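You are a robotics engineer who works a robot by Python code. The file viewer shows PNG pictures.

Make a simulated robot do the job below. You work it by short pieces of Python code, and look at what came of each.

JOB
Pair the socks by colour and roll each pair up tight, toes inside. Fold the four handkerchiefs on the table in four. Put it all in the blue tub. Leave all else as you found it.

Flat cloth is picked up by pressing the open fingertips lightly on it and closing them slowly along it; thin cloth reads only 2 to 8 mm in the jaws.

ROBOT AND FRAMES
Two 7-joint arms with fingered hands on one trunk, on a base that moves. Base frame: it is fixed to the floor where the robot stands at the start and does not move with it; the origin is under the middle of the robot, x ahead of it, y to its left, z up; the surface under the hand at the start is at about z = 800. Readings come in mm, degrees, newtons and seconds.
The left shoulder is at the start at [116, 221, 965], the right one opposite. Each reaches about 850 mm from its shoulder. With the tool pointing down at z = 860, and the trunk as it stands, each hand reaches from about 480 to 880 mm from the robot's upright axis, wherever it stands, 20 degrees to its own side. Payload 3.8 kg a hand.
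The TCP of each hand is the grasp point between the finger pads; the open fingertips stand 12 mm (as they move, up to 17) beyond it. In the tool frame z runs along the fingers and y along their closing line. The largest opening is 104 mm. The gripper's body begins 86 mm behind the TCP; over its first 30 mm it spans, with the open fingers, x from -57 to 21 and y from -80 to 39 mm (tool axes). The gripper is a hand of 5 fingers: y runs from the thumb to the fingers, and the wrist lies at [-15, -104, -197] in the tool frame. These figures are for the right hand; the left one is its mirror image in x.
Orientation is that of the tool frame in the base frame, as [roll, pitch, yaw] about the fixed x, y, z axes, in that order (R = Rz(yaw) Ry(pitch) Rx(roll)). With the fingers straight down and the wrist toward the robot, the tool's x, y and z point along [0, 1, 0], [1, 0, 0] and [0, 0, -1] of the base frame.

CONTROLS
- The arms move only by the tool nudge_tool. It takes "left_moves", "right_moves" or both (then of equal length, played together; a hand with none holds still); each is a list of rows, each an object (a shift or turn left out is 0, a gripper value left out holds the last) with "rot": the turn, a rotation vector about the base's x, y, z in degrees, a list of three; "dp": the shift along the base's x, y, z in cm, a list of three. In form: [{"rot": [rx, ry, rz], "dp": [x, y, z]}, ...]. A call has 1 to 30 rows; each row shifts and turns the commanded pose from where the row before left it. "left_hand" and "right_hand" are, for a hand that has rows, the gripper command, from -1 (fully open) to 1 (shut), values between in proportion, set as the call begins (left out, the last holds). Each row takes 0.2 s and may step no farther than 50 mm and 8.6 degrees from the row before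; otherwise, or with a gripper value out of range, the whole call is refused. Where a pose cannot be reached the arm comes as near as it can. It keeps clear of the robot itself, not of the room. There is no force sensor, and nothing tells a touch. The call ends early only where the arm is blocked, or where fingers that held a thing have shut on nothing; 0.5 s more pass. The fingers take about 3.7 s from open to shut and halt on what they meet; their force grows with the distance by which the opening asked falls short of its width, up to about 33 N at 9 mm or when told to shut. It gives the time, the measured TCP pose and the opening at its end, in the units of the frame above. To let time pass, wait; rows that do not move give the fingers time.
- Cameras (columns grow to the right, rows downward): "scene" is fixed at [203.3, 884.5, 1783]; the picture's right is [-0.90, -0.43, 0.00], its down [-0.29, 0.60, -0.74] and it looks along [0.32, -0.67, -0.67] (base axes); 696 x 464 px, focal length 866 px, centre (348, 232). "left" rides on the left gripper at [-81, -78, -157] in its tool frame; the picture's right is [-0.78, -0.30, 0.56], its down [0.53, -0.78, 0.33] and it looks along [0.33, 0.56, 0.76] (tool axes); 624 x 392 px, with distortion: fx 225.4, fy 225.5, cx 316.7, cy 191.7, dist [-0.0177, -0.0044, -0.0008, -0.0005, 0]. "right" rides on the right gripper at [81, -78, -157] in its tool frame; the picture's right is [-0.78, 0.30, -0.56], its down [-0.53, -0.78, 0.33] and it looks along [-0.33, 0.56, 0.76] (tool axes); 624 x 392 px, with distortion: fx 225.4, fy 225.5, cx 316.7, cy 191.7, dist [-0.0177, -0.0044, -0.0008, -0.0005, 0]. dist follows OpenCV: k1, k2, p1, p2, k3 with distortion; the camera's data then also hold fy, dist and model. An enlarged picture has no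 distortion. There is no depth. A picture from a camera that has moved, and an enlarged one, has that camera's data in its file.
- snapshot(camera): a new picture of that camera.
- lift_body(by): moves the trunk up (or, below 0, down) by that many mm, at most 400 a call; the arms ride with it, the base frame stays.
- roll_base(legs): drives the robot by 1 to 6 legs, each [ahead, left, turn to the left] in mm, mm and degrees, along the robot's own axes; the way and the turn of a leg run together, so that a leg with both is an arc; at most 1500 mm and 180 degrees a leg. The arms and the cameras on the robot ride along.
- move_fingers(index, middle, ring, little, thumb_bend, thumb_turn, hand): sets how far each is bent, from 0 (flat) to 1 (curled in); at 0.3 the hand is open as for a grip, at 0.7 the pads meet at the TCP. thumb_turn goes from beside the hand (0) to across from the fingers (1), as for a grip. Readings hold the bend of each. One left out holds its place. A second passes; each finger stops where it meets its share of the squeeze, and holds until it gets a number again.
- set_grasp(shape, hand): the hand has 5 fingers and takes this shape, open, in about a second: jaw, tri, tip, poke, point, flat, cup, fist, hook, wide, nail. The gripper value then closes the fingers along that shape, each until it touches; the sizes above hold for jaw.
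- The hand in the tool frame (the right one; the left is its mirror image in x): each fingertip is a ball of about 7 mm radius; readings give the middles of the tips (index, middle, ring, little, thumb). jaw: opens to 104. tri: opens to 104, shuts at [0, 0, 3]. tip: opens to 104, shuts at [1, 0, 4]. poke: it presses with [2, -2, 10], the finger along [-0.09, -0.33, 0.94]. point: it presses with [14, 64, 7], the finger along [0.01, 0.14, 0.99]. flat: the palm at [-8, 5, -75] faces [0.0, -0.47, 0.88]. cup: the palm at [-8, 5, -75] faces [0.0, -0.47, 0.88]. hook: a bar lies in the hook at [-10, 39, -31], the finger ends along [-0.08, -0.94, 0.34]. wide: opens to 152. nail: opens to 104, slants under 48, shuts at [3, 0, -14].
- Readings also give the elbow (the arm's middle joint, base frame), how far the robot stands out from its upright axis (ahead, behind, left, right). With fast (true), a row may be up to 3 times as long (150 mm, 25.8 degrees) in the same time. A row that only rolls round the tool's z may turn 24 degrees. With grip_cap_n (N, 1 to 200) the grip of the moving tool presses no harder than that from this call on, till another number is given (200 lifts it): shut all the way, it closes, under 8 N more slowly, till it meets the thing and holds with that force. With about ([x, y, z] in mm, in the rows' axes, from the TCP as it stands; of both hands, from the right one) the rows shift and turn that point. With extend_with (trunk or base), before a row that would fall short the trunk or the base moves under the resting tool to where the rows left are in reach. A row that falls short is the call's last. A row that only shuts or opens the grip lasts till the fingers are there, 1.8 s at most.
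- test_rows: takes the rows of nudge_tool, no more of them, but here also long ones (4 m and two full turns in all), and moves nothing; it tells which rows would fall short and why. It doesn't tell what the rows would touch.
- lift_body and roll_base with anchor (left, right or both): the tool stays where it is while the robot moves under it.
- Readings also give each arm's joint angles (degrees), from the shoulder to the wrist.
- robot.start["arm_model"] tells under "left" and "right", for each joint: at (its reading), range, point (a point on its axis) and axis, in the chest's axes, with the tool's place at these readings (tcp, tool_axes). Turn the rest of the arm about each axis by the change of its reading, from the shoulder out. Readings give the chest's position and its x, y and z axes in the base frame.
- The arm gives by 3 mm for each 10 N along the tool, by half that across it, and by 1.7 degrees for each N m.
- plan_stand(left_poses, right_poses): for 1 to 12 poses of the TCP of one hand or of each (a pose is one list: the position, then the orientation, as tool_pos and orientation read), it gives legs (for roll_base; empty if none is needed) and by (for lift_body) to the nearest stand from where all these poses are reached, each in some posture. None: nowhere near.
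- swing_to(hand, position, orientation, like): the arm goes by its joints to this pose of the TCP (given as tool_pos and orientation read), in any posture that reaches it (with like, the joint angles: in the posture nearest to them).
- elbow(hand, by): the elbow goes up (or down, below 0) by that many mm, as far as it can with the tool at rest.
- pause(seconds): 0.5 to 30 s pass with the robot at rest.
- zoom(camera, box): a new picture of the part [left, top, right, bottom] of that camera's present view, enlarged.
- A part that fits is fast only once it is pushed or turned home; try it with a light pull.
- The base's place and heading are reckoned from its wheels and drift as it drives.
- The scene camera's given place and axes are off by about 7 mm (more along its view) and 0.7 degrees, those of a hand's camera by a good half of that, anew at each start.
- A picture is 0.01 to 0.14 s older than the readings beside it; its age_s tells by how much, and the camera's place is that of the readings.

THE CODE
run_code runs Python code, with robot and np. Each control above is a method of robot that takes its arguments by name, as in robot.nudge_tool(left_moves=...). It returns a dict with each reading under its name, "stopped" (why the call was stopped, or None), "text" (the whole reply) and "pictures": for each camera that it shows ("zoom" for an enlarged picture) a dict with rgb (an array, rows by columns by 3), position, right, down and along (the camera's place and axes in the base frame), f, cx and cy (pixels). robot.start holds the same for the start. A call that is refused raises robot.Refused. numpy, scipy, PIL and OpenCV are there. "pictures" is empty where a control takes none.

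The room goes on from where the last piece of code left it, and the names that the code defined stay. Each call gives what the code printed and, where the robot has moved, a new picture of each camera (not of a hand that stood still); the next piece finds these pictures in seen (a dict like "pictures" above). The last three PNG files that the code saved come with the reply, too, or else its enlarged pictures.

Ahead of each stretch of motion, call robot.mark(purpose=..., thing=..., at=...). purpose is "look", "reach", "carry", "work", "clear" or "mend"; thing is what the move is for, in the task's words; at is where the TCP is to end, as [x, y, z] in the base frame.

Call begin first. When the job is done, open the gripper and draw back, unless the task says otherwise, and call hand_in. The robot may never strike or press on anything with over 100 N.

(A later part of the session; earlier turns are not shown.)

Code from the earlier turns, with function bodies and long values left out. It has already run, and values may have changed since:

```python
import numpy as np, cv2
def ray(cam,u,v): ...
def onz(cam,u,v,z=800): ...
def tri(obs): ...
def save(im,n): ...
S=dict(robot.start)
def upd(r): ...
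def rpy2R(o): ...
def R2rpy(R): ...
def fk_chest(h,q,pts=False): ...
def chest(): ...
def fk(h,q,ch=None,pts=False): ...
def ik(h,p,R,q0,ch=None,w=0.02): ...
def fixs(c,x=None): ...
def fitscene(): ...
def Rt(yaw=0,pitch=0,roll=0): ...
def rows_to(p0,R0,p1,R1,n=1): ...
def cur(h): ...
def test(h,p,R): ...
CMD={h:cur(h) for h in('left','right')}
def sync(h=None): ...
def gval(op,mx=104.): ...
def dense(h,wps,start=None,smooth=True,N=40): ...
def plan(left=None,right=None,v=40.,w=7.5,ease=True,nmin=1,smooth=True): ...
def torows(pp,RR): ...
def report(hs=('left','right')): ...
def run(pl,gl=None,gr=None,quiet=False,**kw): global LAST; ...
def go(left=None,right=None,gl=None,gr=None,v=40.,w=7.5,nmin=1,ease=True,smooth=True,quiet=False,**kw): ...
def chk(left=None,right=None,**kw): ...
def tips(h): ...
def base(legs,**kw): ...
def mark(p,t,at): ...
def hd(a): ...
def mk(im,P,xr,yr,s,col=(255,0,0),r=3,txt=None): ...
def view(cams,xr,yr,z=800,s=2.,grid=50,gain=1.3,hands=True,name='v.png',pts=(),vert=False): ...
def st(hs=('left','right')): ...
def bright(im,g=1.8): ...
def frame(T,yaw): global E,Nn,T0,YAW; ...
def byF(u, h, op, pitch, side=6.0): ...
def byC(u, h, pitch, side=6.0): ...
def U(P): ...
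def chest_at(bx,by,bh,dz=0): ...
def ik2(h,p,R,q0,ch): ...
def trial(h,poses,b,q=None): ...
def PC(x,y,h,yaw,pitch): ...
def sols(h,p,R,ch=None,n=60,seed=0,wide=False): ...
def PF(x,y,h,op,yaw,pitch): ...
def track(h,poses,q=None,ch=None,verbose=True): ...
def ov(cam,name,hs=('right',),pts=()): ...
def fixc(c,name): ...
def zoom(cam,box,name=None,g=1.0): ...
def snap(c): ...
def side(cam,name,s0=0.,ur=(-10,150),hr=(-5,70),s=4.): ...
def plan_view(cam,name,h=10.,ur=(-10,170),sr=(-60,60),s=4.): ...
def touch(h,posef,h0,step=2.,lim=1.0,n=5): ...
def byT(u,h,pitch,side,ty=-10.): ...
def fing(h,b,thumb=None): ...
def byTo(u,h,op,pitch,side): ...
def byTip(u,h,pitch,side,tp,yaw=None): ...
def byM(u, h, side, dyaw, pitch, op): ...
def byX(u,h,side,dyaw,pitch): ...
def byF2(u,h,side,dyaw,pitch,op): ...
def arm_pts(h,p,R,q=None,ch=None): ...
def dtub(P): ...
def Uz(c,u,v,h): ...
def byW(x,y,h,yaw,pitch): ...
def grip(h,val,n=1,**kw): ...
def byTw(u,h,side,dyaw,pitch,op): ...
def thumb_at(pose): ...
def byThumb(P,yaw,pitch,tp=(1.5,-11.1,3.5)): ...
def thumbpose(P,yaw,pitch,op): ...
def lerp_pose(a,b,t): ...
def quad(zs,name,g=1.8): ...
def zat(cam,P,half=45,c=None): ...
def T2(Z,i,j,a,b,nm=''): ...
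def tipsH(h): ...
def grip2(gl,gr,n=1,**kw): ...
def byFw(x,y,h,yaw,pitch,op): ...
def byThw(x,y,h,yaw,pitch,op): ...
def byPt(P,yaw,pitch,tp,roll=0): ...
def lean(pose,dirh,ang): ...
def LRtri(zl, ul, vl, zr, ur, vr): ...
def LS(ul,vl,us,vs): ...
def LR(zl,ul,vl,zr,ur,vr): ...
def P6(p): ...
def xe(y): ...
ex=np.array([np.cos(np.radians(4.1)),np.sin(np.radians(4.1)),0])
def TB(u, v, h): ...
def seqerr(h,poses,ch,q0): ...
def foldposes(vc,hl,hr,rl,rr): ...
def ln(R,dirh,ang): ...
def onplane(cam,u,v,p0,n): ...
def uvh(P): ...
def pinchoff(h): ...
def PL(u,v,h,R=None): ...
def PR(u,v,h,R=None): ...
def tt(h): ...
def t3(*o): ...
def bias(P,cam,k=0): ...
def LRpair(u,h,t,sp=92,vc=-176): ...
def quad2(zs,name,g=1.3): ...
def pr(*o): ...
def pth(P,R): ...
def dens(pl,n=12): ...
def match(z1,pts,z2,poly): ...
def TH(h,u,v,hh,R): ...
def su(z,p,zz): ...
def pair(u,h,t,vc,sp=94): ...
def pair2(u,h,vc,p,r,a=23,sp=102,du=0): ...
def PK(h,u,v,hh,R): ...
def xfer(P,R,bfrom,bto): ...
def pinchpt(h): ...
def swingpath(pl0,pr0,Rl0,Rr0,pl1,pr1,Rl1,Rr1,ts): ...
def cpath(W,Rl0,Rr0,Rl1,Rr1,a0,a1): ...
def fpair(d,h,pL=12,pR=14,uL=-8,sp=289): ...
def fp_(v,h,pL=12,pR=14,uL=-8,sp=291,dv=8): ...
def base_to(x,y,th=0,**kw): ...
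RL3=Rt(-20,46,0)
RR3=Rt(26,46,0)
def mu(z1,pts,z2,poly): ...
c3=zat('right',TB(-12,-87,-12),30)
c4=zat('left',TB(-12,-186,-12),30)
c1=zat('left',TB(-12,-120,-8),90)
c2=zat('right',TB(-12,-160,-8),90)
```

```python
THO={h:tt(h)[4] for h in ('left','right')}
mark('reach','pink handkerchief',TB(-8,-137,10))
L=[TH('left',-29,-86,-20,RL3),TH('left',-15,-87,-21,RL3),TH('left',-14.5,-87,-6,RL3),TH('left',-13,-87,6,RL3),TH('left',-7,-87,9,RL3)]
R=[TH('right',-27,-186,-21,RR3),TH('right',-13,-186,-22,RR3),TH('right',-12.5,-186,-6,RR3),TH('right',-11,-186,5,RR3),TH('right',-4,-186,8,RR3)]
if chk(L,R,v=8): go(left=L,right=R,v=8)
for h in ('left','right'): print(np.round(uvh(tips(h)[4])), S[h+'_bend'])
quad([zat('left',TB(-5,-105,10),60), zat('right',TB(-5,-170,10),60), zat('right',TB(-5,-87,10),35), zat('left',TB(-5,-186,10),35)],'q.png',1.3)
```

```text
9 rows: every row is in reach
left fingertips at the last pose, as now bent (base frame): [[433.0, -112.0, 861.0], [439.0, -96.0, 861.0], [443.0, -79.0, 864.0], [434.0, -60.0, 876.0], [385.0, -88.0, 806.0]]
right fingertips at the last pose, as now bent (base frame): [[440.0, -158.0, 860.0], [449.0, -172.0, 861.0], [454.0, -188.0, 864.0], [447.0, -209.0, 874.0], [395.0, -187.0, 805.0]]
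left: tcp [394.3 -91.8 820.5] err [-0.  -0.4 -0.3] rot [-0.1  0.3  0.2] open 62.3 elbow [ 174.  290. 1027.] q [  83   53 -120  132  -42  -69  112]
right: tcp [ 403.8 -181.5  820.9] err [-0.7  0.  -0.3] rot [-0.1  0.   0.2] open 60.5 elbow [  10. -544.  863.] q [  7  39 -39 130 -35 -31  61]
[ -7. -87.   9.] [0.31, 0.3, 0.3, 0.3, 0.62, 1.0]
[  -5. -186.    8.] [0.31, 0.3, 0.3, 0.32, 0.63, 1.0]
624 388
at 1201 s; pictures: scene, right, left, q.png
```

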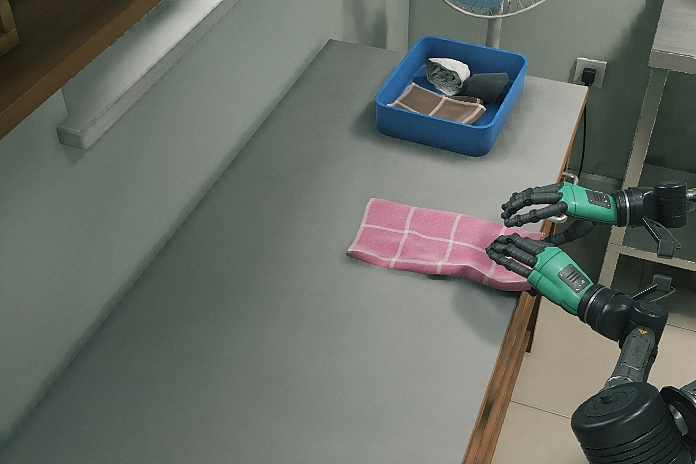

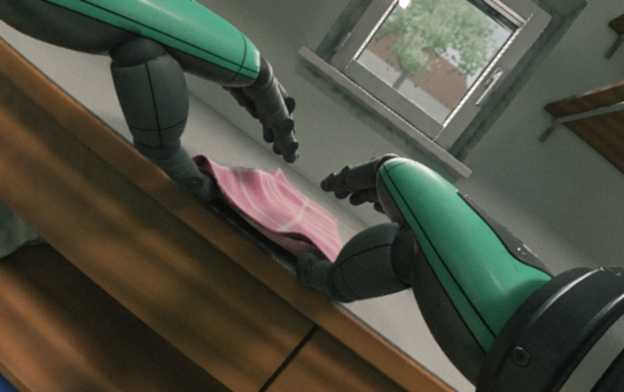

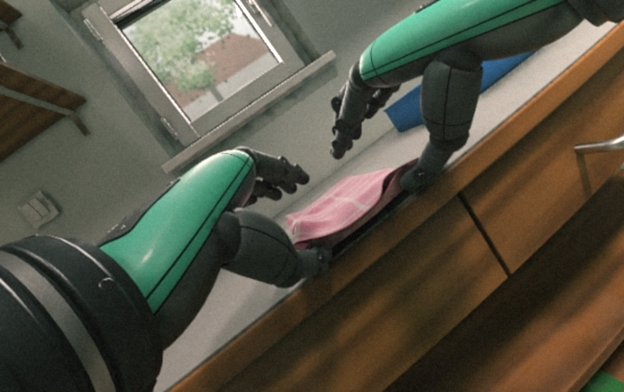

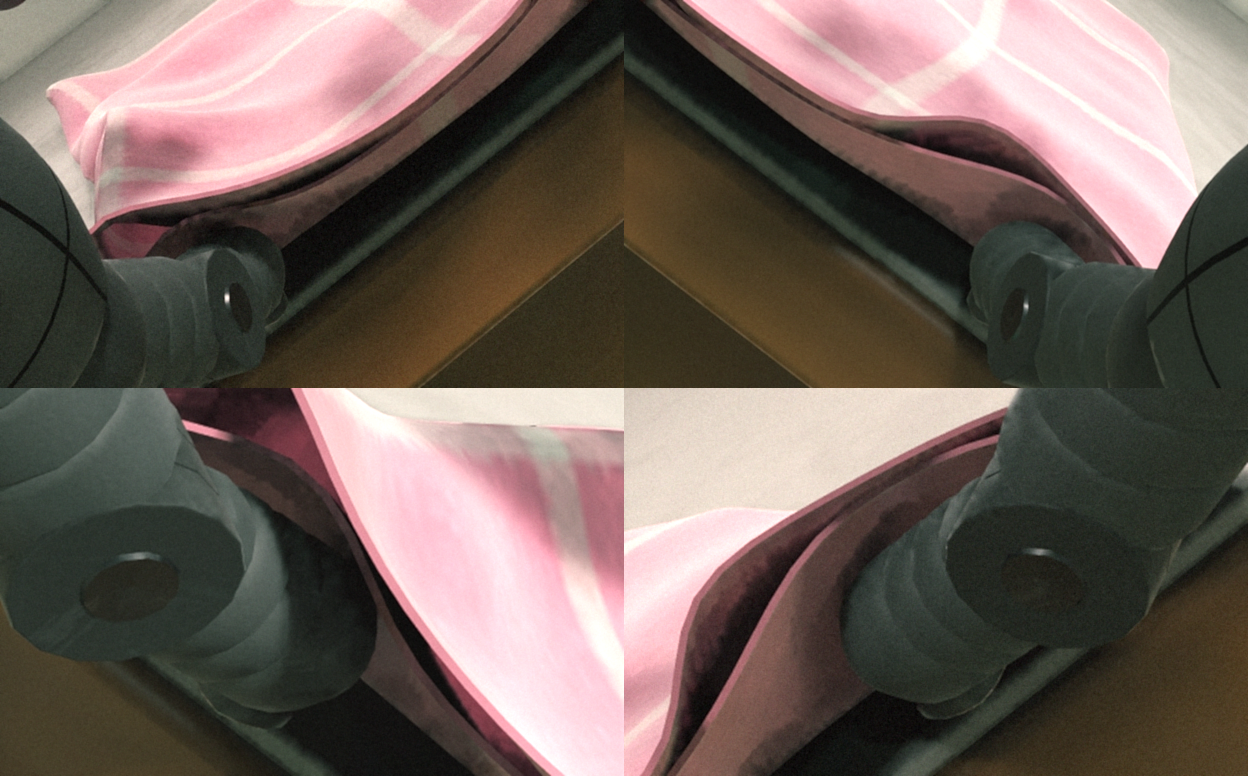

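```python
for h in ('left','right'): upd(robot.move_fingers(index=.76,middle=.76,thumb_bend=.71,hand=h))
upd(robot.pause(seconds=1.4))
for h in ('left','right'): print(np.round(tt(h),1).tolist(), S[h+'_bend'])
oL=pinchoff('left'); oR=pinchoff('right'); print(uvh(pinchpt('left')),uvh(pinchpt('right')))
quad([zat('left',pinchpt('left'),55), zat('right',pinchpt('right'),55), zat('right',pinchpt('left'),35), zat('left',pinchpt('right'),35)],'q.png',1.4)
```

```text
[[-5.8, 4.3, 1.2], [9.6, -0.4, -5.9], [27.5, 60.4, -0.1], [42.7, 57.8, -19.1], [-1.3, -9.7, 2.6]] [0.72, 0.75, 0.3, 0.3, 0.69, 1.0]
[[6.1, 4.6, 0.2], [-11.5, -0.1, -5.6], [-26.8, 60.0, 0.6], [-43.7, 55.8, -17.5], [0.1, -10.2, 3.1]] [0.72, 0.74, 0.3, 0.32, 0.69, 1.0]
[  0.4 -95.1  20.2] [   3.4 -179.1   20.8]
624 388
at 1205 s; pictures: scene, right, left, q.png
```

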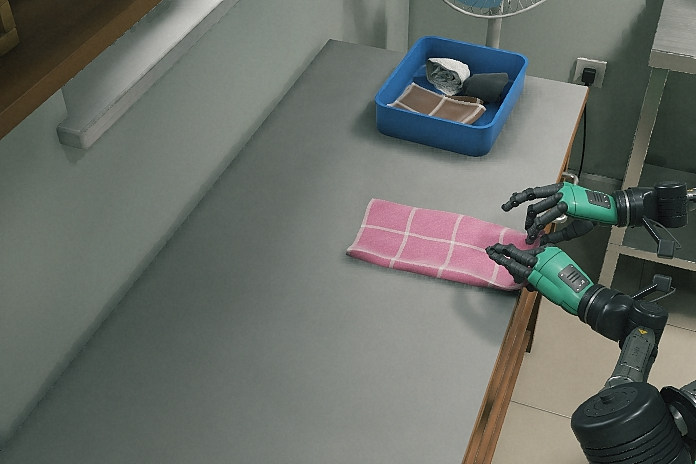

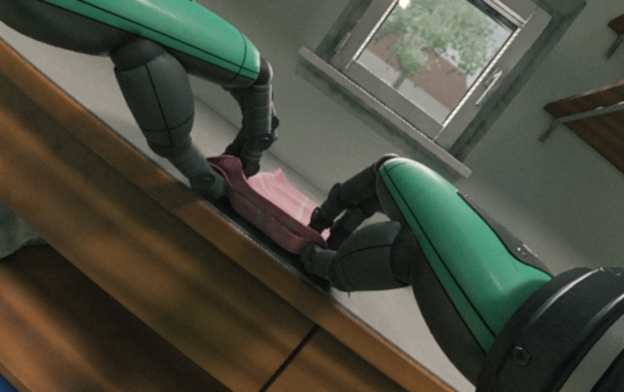

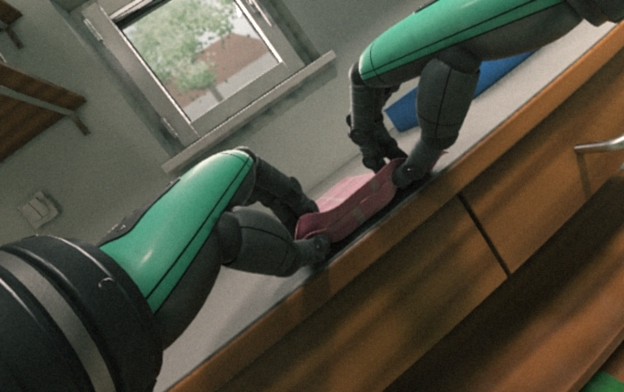

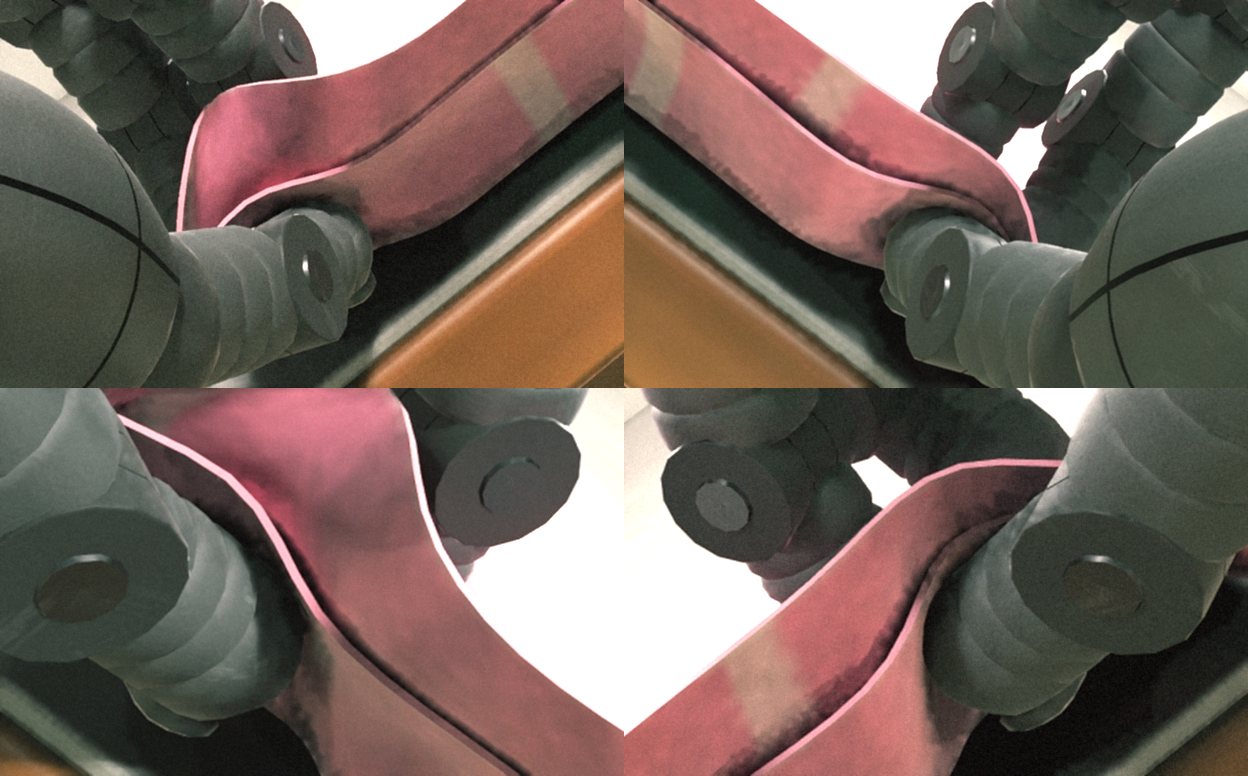

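```python
mark('carry','pink handkerchief',TB(200,-140,388))
W=[pair2(16,66,-137,44,0,23,85),pair2(70,172,-137,36,2,24,88),pair2(150,255,-138,26,5,25,90),pair2(196,315,-139,18,7,26,91),pair2(198,388,-140,12,8,26,91)]
if chk([w[0] for w in W],[w[1] for w in W],v=30):
    go(left=[w[0] for w in W],right=[w[1] for w in W],v=[14,28,30,26,24])
    b1=zat('left',TB(200,-140,250),130); b2=zat('right',TB(200,-140,250),130); b3=zat('scene',TB(200,-140,230),150); b4=zat('left',TB(198,-140,385),80)
    quad([b1,b2,b3,b4],'q.png',1.4)
```

```text
16 rows: every row is in reach
left fingertips at the last pose, as now bent (base frame): [[593.0, -84.0, 1188.0], [594.0, -67.0, 1191.0], [658.0, -74.0, 1196.0], [660.0, -56.0, 1212.0], [583.0, -75.0, 1182.0]]
right fingertips at the last pose, as now bent (base frame): [[599.0, -167.0, 1187.0], [603.0, -185.0, 1190.0], [665.0, -167.0, 1195.0], [668.0, -186.0, 1210.0], [591.0, -178.0, 1181.0]]
left: tcp [ 592.9  -78.7 1187. ] err [-0.2 -1.   0.1] rot [-0.2 -0.2  0. ] open 0.2 elbow [ 224.  192. 1239.] q [132  30 -96  69 104 -59  21]
right: tcp [ 599.3 -172.  1187.1] err [-0.5  1.   0.3] rot [0.1 0.1 0. ] open 0.8 elbow [ 291. -417. 1137.] q [104  13 -41  62  62 -84  11]
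624 388
at 1210 s; pictures: scene, right, left, q.png
```

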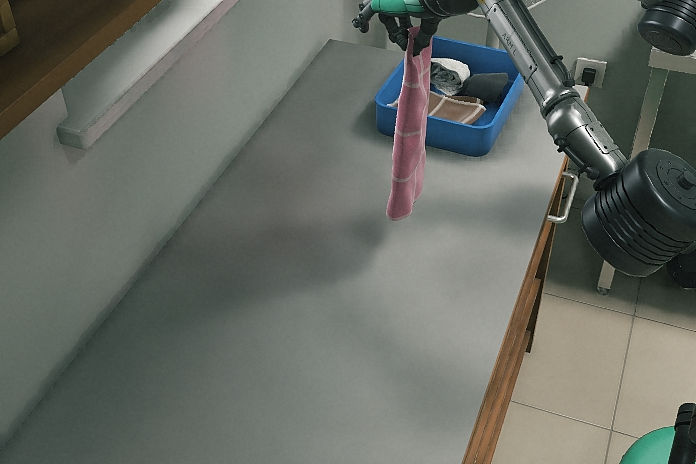

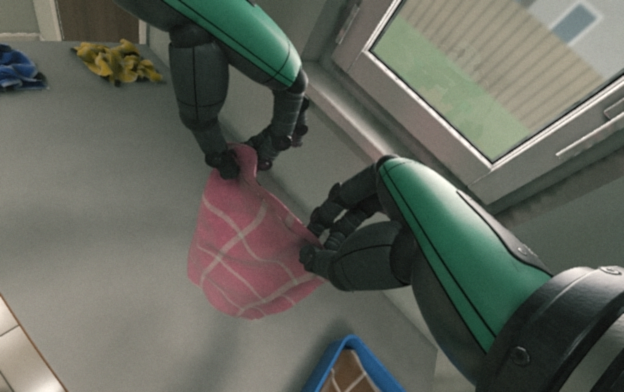

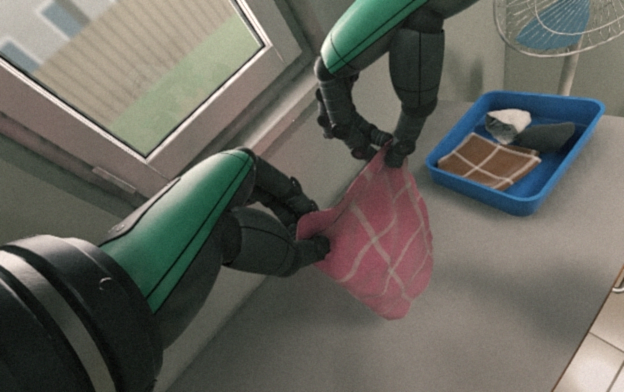

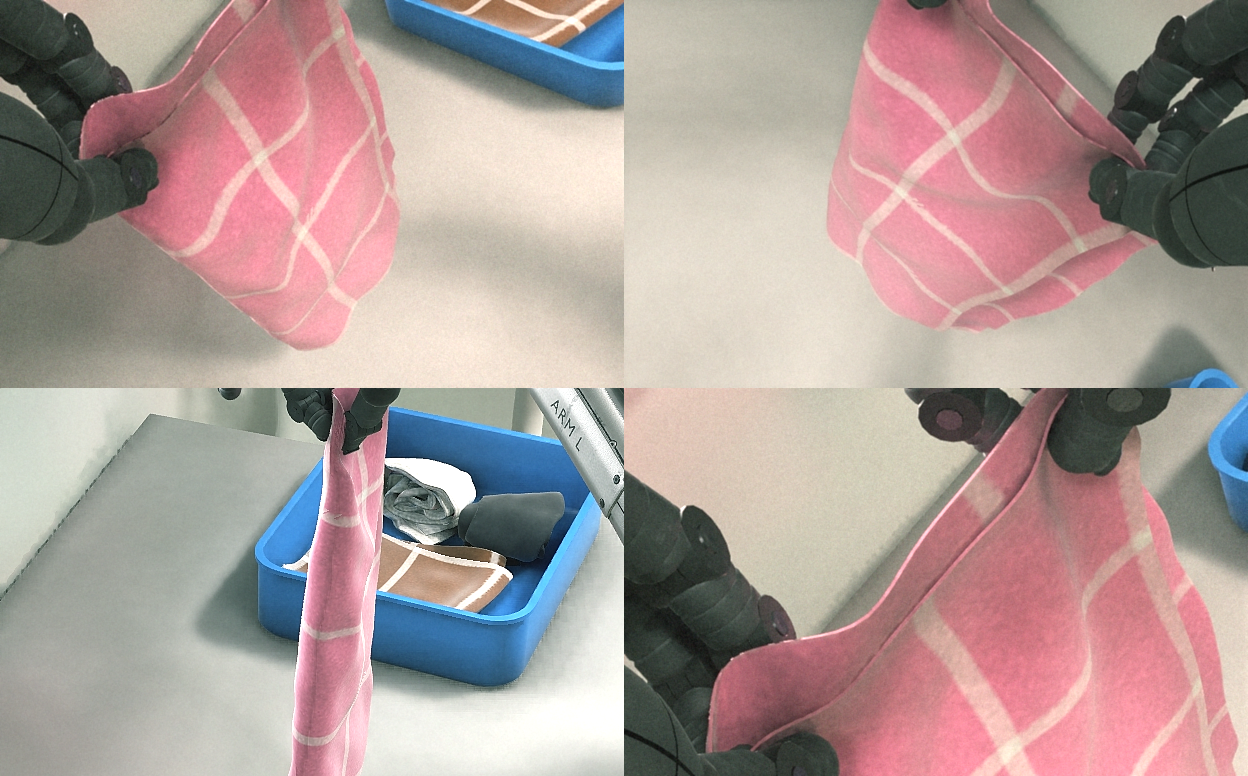

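```python
mark('carry','pink handkerchief',TB(270,-487,388))
base_to(15,-305,0); sync('left'); sync('right'); print(uvh(pinchpt('left')),uvh(pinchpt('right')))
W=[pair2(268,388,-484,12,8,26,92)]
if chk([w[0] for w in W],[w[1] for w in W],v=20):
    go(left=[w[0] for w in W],right=[w[1] for w in W],v=20)
    for h in ('left','right'): upd(robot.move_fingers(ring=0.0,little=0.0,hand=h))
    for h in ('left','right'): print(np.round(tt(h),1).tolist())
    b1=zat('left',TB(260,-500,70),130); b2=zat('right',TB(260,-490,70),130); b3=zat('scene',TB(265,-490,100),90)
    quad([b1,b2,b3],'q.png',1.6)
```

```text
base [13.1, -309.9, -0.0] None
[ 265.3 -266.9  387.6] [ 263.3 -356.3  387.8]
10 rows: every row is in reach
left fingertips at the last pose, as now bent (base frame): [[688.0, -424.0, 1187.0], [689.0, -406.0, 1191.0], [753.0, -413.0, 1196.0], [755.0, -395.0, 1211.0], [678.0, -414.0, 1181.0]]
right fingertips at the last pose, as now bent (base frame): [[694.0, -506.0, 1188.0], [697.0, -525.0, 1191.0], [760.0, -506.0, 1195.0], [762.0, -526.0, 1209.0], [684.0, -517.0, 1180.0]]
left: tcp [ 687.3 -417.9 1186.3] err [-0.3 -1.7 -0.6] rot [ 0.1 -0.1 -0.1] open 0.5 elbow [ 334. -126. 1240.] q [130  -2 -94  41 100 -60  26]
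right: tcp [ 694.4 -511.9 1186.2] err [-0.1  0.6 -0.6] rot [-0.  -0.  -0.1] open 1.0 elbow [ 345. -643. 1137.] q [103  26 -33  54  68 -89  -9]
[[-5.6, 2.5, 1.1], [10.1, -2.2, -5.5], [31.7, 97.3, -23.9], [52.9, 74.8, -34.3], [-2.5, -10.4, 3.8]]
[[5.6, 2.7, 0.5], [-11.0, -3.1, -6.8], [-31.8, 90.3, -17.0], [-48.5, 60.9, -21.2], [0.7, -12.1, 4.0]]
624 388
at 1217 s; pictures: scene, right, left, q.png
```

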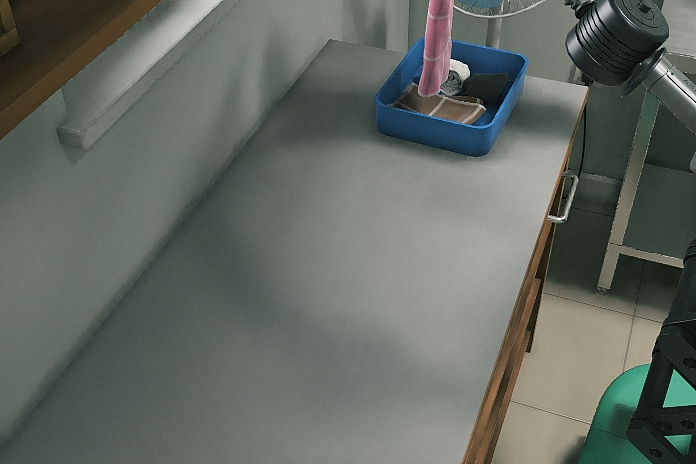

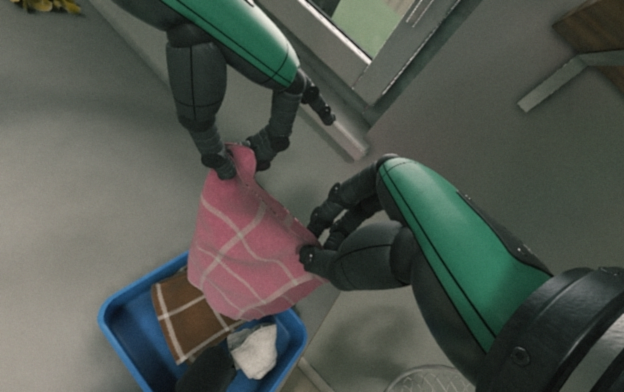

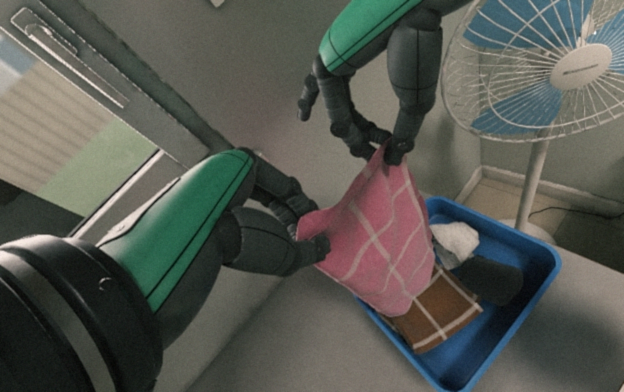

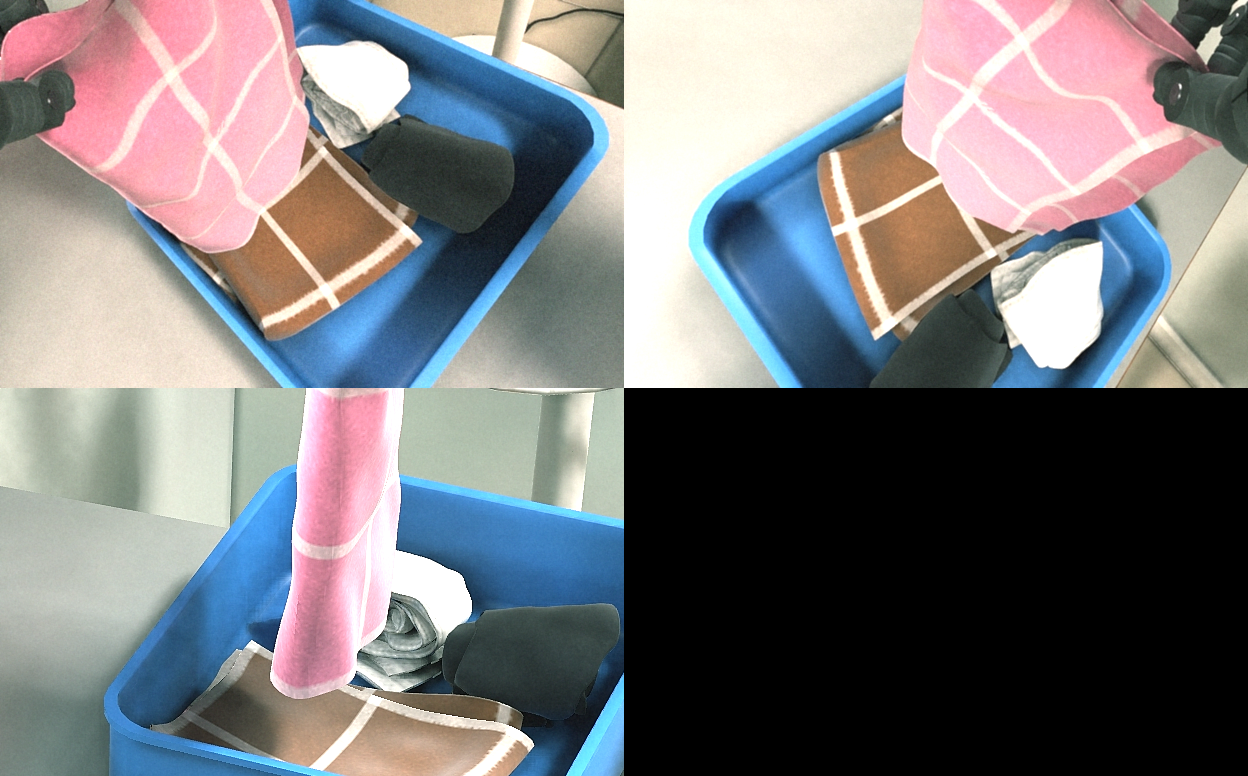

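```python
print('L left wall',su(b1,(150,220),865),su(b1,(290,378),865),'near',su(b1,(425,372),865),su(b1,(590,155),865))
print('R left wall',su(b2,(100,200),865),su(b2,(275,90),865),'near',su(b2,(84,255),865),su(b2,(170,385),865),'far',su(b2,(505,210),865),su(b2,(530,255),865))
print('brown fold',su(b1,(270,338),815),su(b1,(420,240),815),su(b2,(196,160),815),su(b2,(252,337),815))
print('bottom stripe',t3((b1,262,210),(b3,356,265)))
for hh in (78,88):
    print(hh,'L',[su(b1,p,797+hh).tolist() for p in [(190,245),(240,247),(262,210),(298,170),(308,120)]])
    print(hh,'R',[su(b2,p,797+hh).tolist() for p in [(281,145),(310,163),(345,210),(395,231),(435,230)]])
    print(hh,'S',[su(b3,p,797+hh).tolist() for p in [(273,295),(305,309),(350,292),(356,265),(385,238)]])
```

```text
L left wall [ 334. -395.   68.] [ 195. -391.   68.] near [ 146. -455.   68.] [ 142. -633.   68.]
R left wall [ 156. -401.   68.] [ 275. -401.   68.] near [ 136. -426.   68.] [ 133. -522.   68.] far [ 357. -612.   68.] [ 348. -654.   68.]
brown fold [ 224. -396.   18.] [ 188. -530.   18.] [ 213. -403.   18.] [ 177. -537.   18.]
bottom stripe (array([ 258. , -464.8,   99.8]), np.float64(3.7))
78 L [[292.0, -406.0, 78.0], [264.0, -433.0, 78.0], [268.0, -466.0, 78.0], [265.0, -508.0, 78.0], [282.0, -547.0, 78.0]]
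78 R [[251.0, -444.0, 78.0], [259.0, -469.0, 78.0], [258.0, -514.0, 78.0], [275.0, -553.0, 78.0], [298.0, -576.0, 78.0]]
78 S [[293.0, -456.0, 78.0], [274.0, -450.0, 78.0], [258.0, -473.0, 78.0], [263.0, -497.0, 78.0], [257.0, -526.0, 78.0]]
88 L [[289.0, -407.0, 88.0], [261.0, -433.0, 88.0], [265.0, -465.0, 88.0], [263.0, -507.0, 88.0], [279.0, -545.0, 88.0]]
88 R [[249.0, -446.0, 88.0], [257.0, -470.0, 88.0], [255.0, -515.0, 88.0], [272.0, -553.0, 88.0], [295.0, -575.0, 88.0]]
88 S [[288.0, -442.0, 88.0], [270.0, -436.0, 88.0], [254.0, -458.0, 88.0], [259.0, -482.0, 88.0], [253.0, -510.0, 88.0]]
at 1217 s; pictures: none, as the robot has not moved
```

```python
mark('work','pink handkerchief',TB(150,-480,170))
def p3(u,h,vc,p): return pair2(u,h,vc,p,8,26,92)
W=[p3(290,355,-483,13),p3(320,326,-483,15),p3(326,311,-483,16),p3(310,300,-483,16),p3(258,280,-482,18),p3(204,238,-481,20),p3(162,192,-480,20)]
if chk([w[0] for w in W],[w[1] for w in W],v=20):
    go(left=[w[0] for w in W],right=[w[1] for w in W],v=[18,14,10,15,24,24,22])
    b1=zat('left',TB(250,-490,40),130); b2=zat('right',TB(250,-490,40),130); b3=zat('scene',TB(250,-490,70),90)
    quad([b1,b2,b3],'q.png',1.6)
```

```text
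17 rows: every row is in reach
left fingertips at the last pose, as now bent (base frame): [[582.0, -427.0, 992.0], [582.0, -409.0, 995.0], [673.0, -420.0, 1042.0], [660.0, -390.0, 1042.0], [572.0, -419.0, 984.0]]
right fingertips at the last pose, as now bent (base frame): [[588.0, -510.0, 992.0], [590.0, -529.0, 995.0], [675.0, -506.0, 1033.0], [659.0, -534.0, 1026.0], [579.0, -520.0, 983.0]]
left: tcp [ 581.6 -421.   990.8] err [ 0.3 -1.3 -0.4] rot [ 0.1 -0.1  0.3] open 0.6 elbow [ 342.  -17. 1209.] q [ 125   20 -109  102   52  -46   87]
right: tcp [ 588.3 -516.2  990.3] err [ 0.1 -0.  -0.8] rot [ 0.2  0.1 -0.2] open 1.0 elbow [ 208. -760.  977.] q [ 49  54 -18 110  74 -64   3]
624 388
at 1222 s; pictures: scene, right, left, q.png
```

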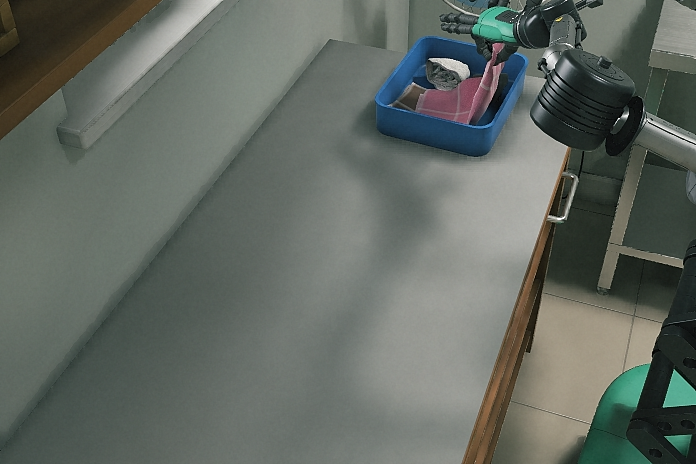

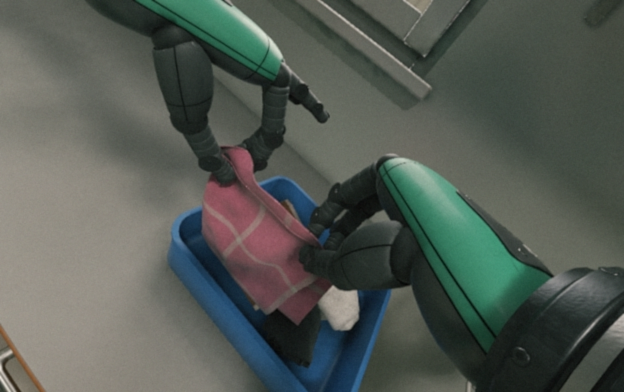

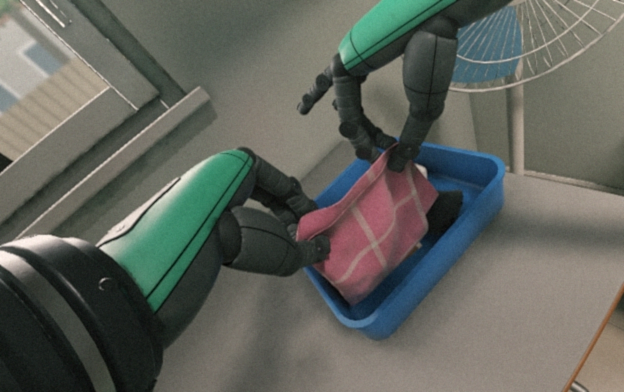

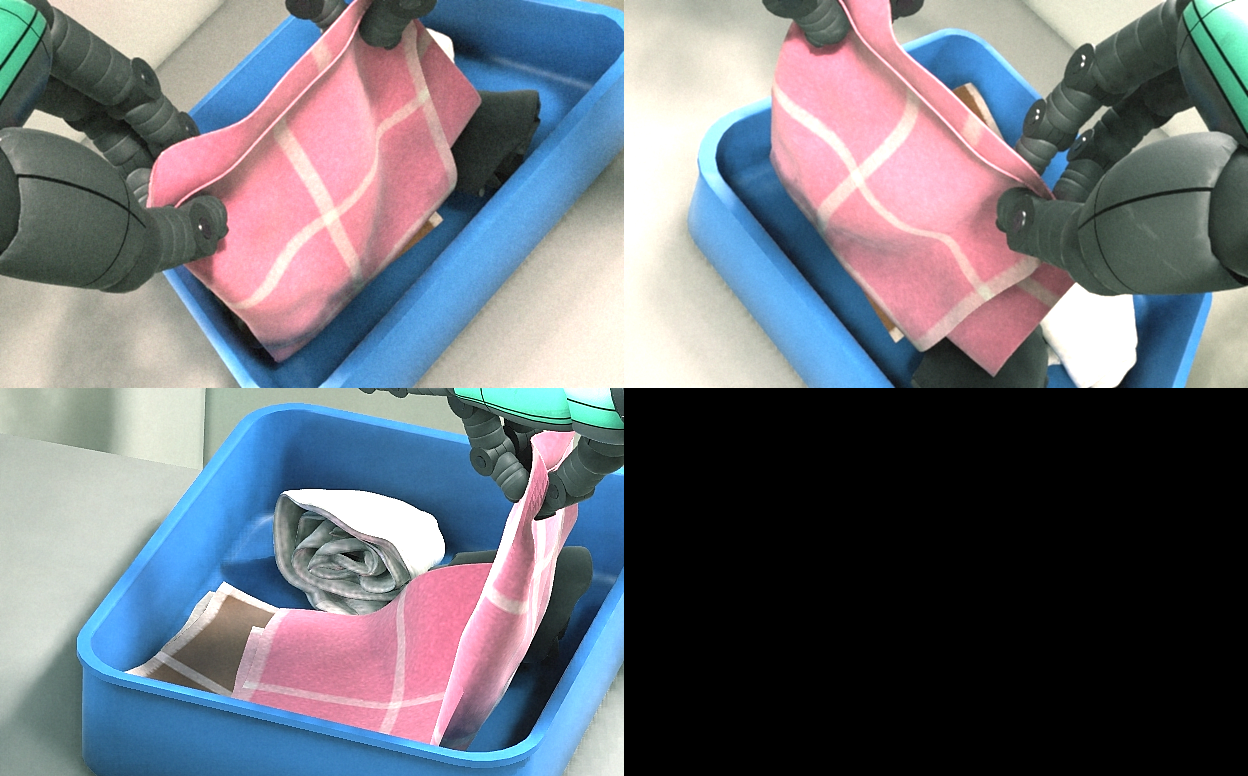

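```python
print('end',[su(b3,p,817).tolist() for p in [(252,240),(236,300),(278,221),(250,300)]],'quarter',[su(b3,p,820).tolist() for p in [(398,318),(402,260)]], su(b3,(405,205),845))
print('brown end',su(b3,(222,196),817),su(b3,(155,268),820),'rim far',su(b3,(97,262),865),'near',su(b3,(535,340),865))
print('long stripe',su(b3,(250,298),817),su(b3,(440,310),825))
```

```text
end [[315.0, -541.0, 20.0], [305.0, -485.0, 20.0], [308.0, -563.0, 20.0], [298.0, -488.0, 20.0]] quarter [[222.0, -495.0, 23.0], [235.0, -546.0, 23.0]] [ 239. -558.   48.]
brown end [ 343. -575.   20.] [ 352. -494.   23.] rim far [ 359. -424.   68.] near [ 141. -436.   68.]
long stripe [ 299. -489.   20.] [ 203. -502.   28.]
at 1222 s; pictures: none, as the robot has not moved
```

```python
mark('work','pink handkerchief',TB(277,-478,52))
W=[p3(143,158,-479,20),p3(180,145,-478,20),p3(228,120,-478,20),p3(260,85,-478,20),p3(276,54,-478,20)]
if chk([w[0] for w in W],[w[1] for w in W],v=20):
    go(left=[w[0] for w in W],right=[w[1] for w in W],v=[18,20,22,20,14])
    b1=zat('left',TB(230,-485,35),140); b2=zat('right',TB(230,-485,35),140); b3=zat('scene',TB(240,-490,50),80)
    quad([b1,b2,b3],'q.png',1.6)
```

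```text
12 rows: every row is in reach
left fingertips at the last pose, as now bent (base frame): [[695.0, -417.0, 854.0], [695.0, -398.0, 857.0], [787.0, -409.0, 904.0], [773.0, -380.0, 905.0], [686.0, -409.0, 846.0]]
right fingertips at the last pose, as now bent (base frame): [[701.0, -500.0, 854.0], [704.0, -519.0, 857.0], [794.0, -495.0, 903.0], [774.0, -524.0, 888.0], [693.0, -510.0, 845.0]]
left: tcp [ 695.1 -411.5  852.2] err [ 0.2 -2.  -1. ] rot [ 0.2 -0.1  0.2] open 0.7 elbow [ 371.  -68. 1119.] q [ 107    9 -118   71   43  -27   85]
right: tcp [ 702.3 -506.1  851.9] err [ 0.5 -0.1 -1.2] rot [0.2 0.2 0.2] open 1.0 elbow [ 264. -687.  938.] q [ 54  35 -29  76  71 -52 -20]
624 388
at 1226 s; pictures: scene, right, left, q.png
```

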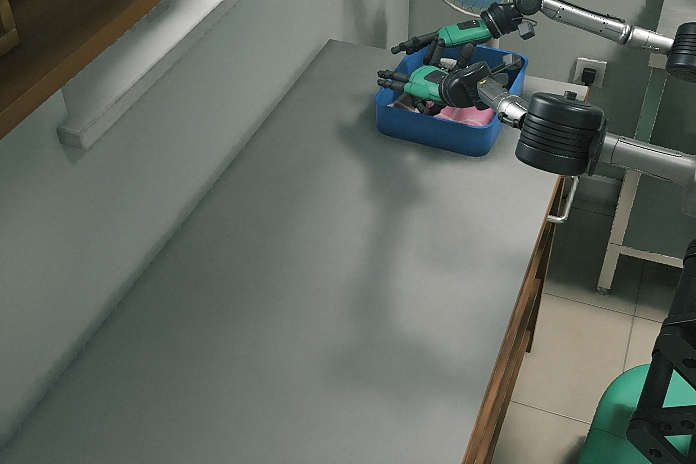

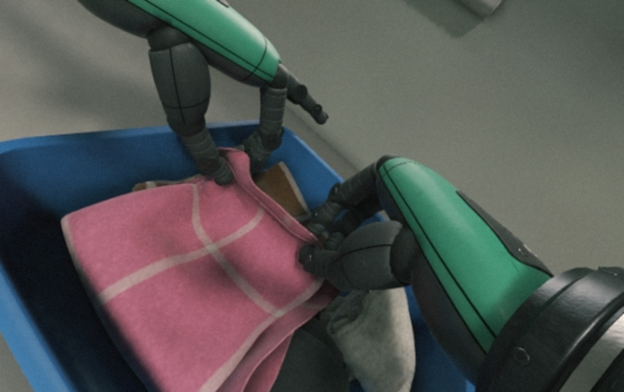

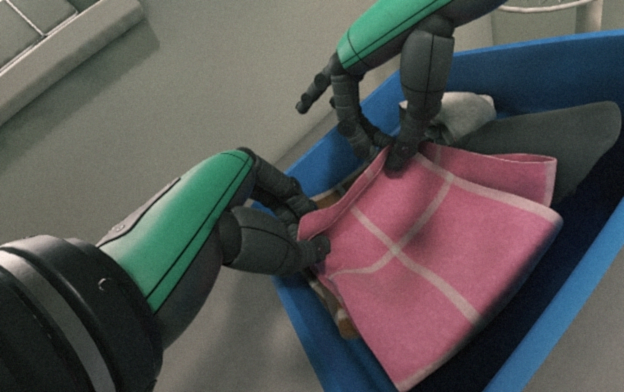

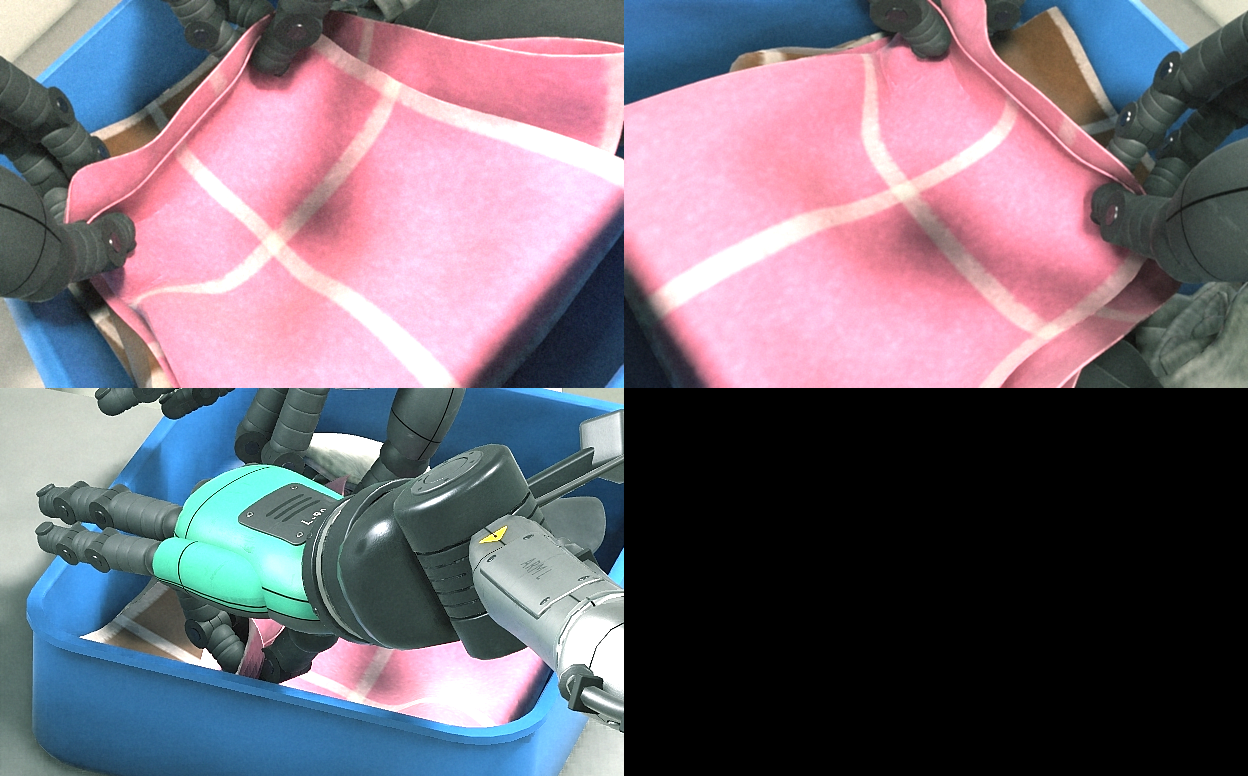

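```python
print('top quarter',su(b1,(272,245),832),su(b2,(279,188),832),'apex',su(b1,(500,370),830),su(b2,(35,315),830))
mark('clear','pink handkerchief',TB(290,-478,170))
for h in ('left','right'): upd(robot.move_fingers(index=.25,middle=.25,hand=h))
upd(robot.pause(seconds=0.8))
for h in ('left','right'): print(np.round([uvh(p) for p in tips(h)]).tolist())
q1=zat('left',TB(280,-485,40),120); q2=zat('right',TB(280,-485,40),120)
quad([q1,q2],'q.png',1.6)
```

```text
top quarter [ 226. -463.   35.] [ 220. -477.   35.] apex [ 163. -470.   33.] [ 158. -472.   33.]
[[331.0, -462.0, 79.0], [343.0, -449.0, 74.0], [371.0, -436.0, 108.0], [362.0, -405.0, 112.0], [276.0, -429.0, 55.0]]
[[326.0, -496.0, 72.0], [328.0, -514.0, 61.0], [372.0, -521.0, 106.0], [352.0, -549.0, 93.0], [276.0, -526.0, 53.0]]
624 388
at 1229 s; pictures: scene, right, left, q.png
```

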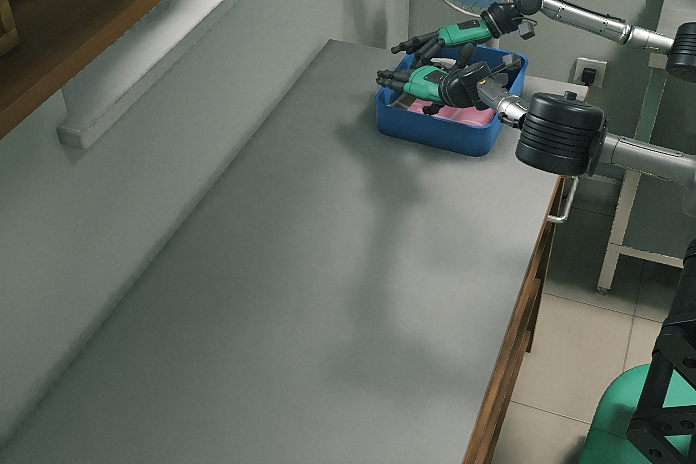

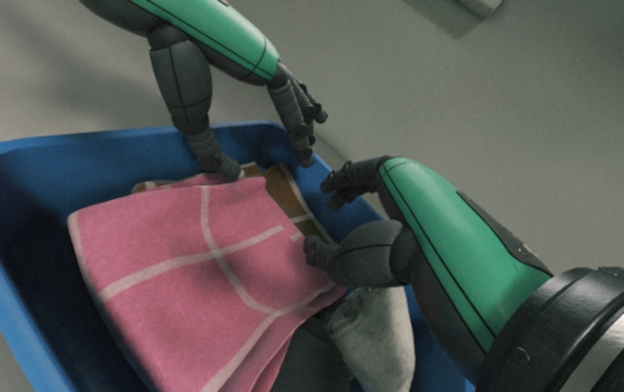

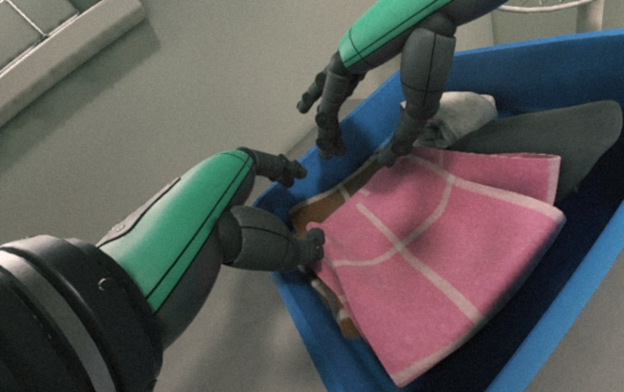

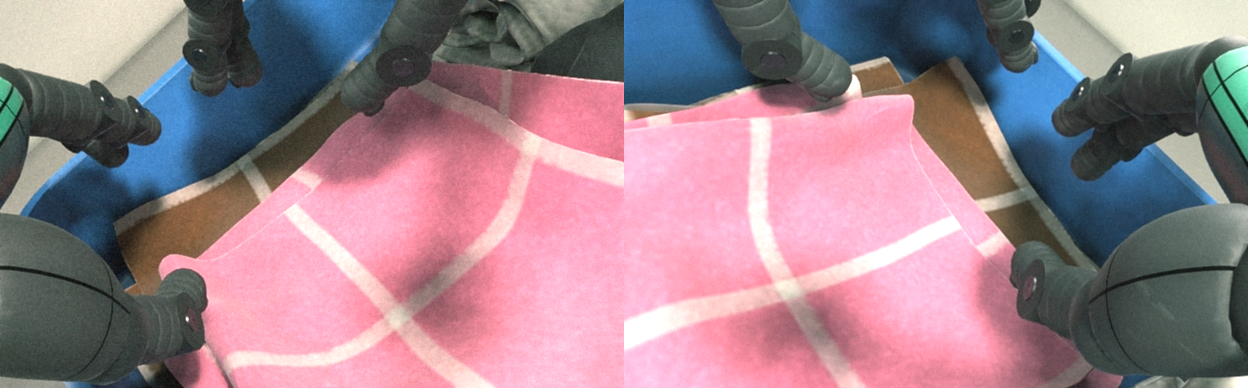

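```python
W=[p3(272,90,-478,20),pair2(250,170,-470,18,6,24,120)]
L=[w[0] for w in W]; R=[w[1] for w in W]
go(left=L,right=R,v=[16,28],quiet=True)
b1=zat('left',TB(235,-485,30),100); b2=zat('right',TB(235,-485,30),100); b3=zat('scene',TB(240,-490,50),80)
quad([b1,b2,b3],'q.png',1.5)
```

```text
624 388
at 1231 s; pictures: scene, right, left, q.png
```

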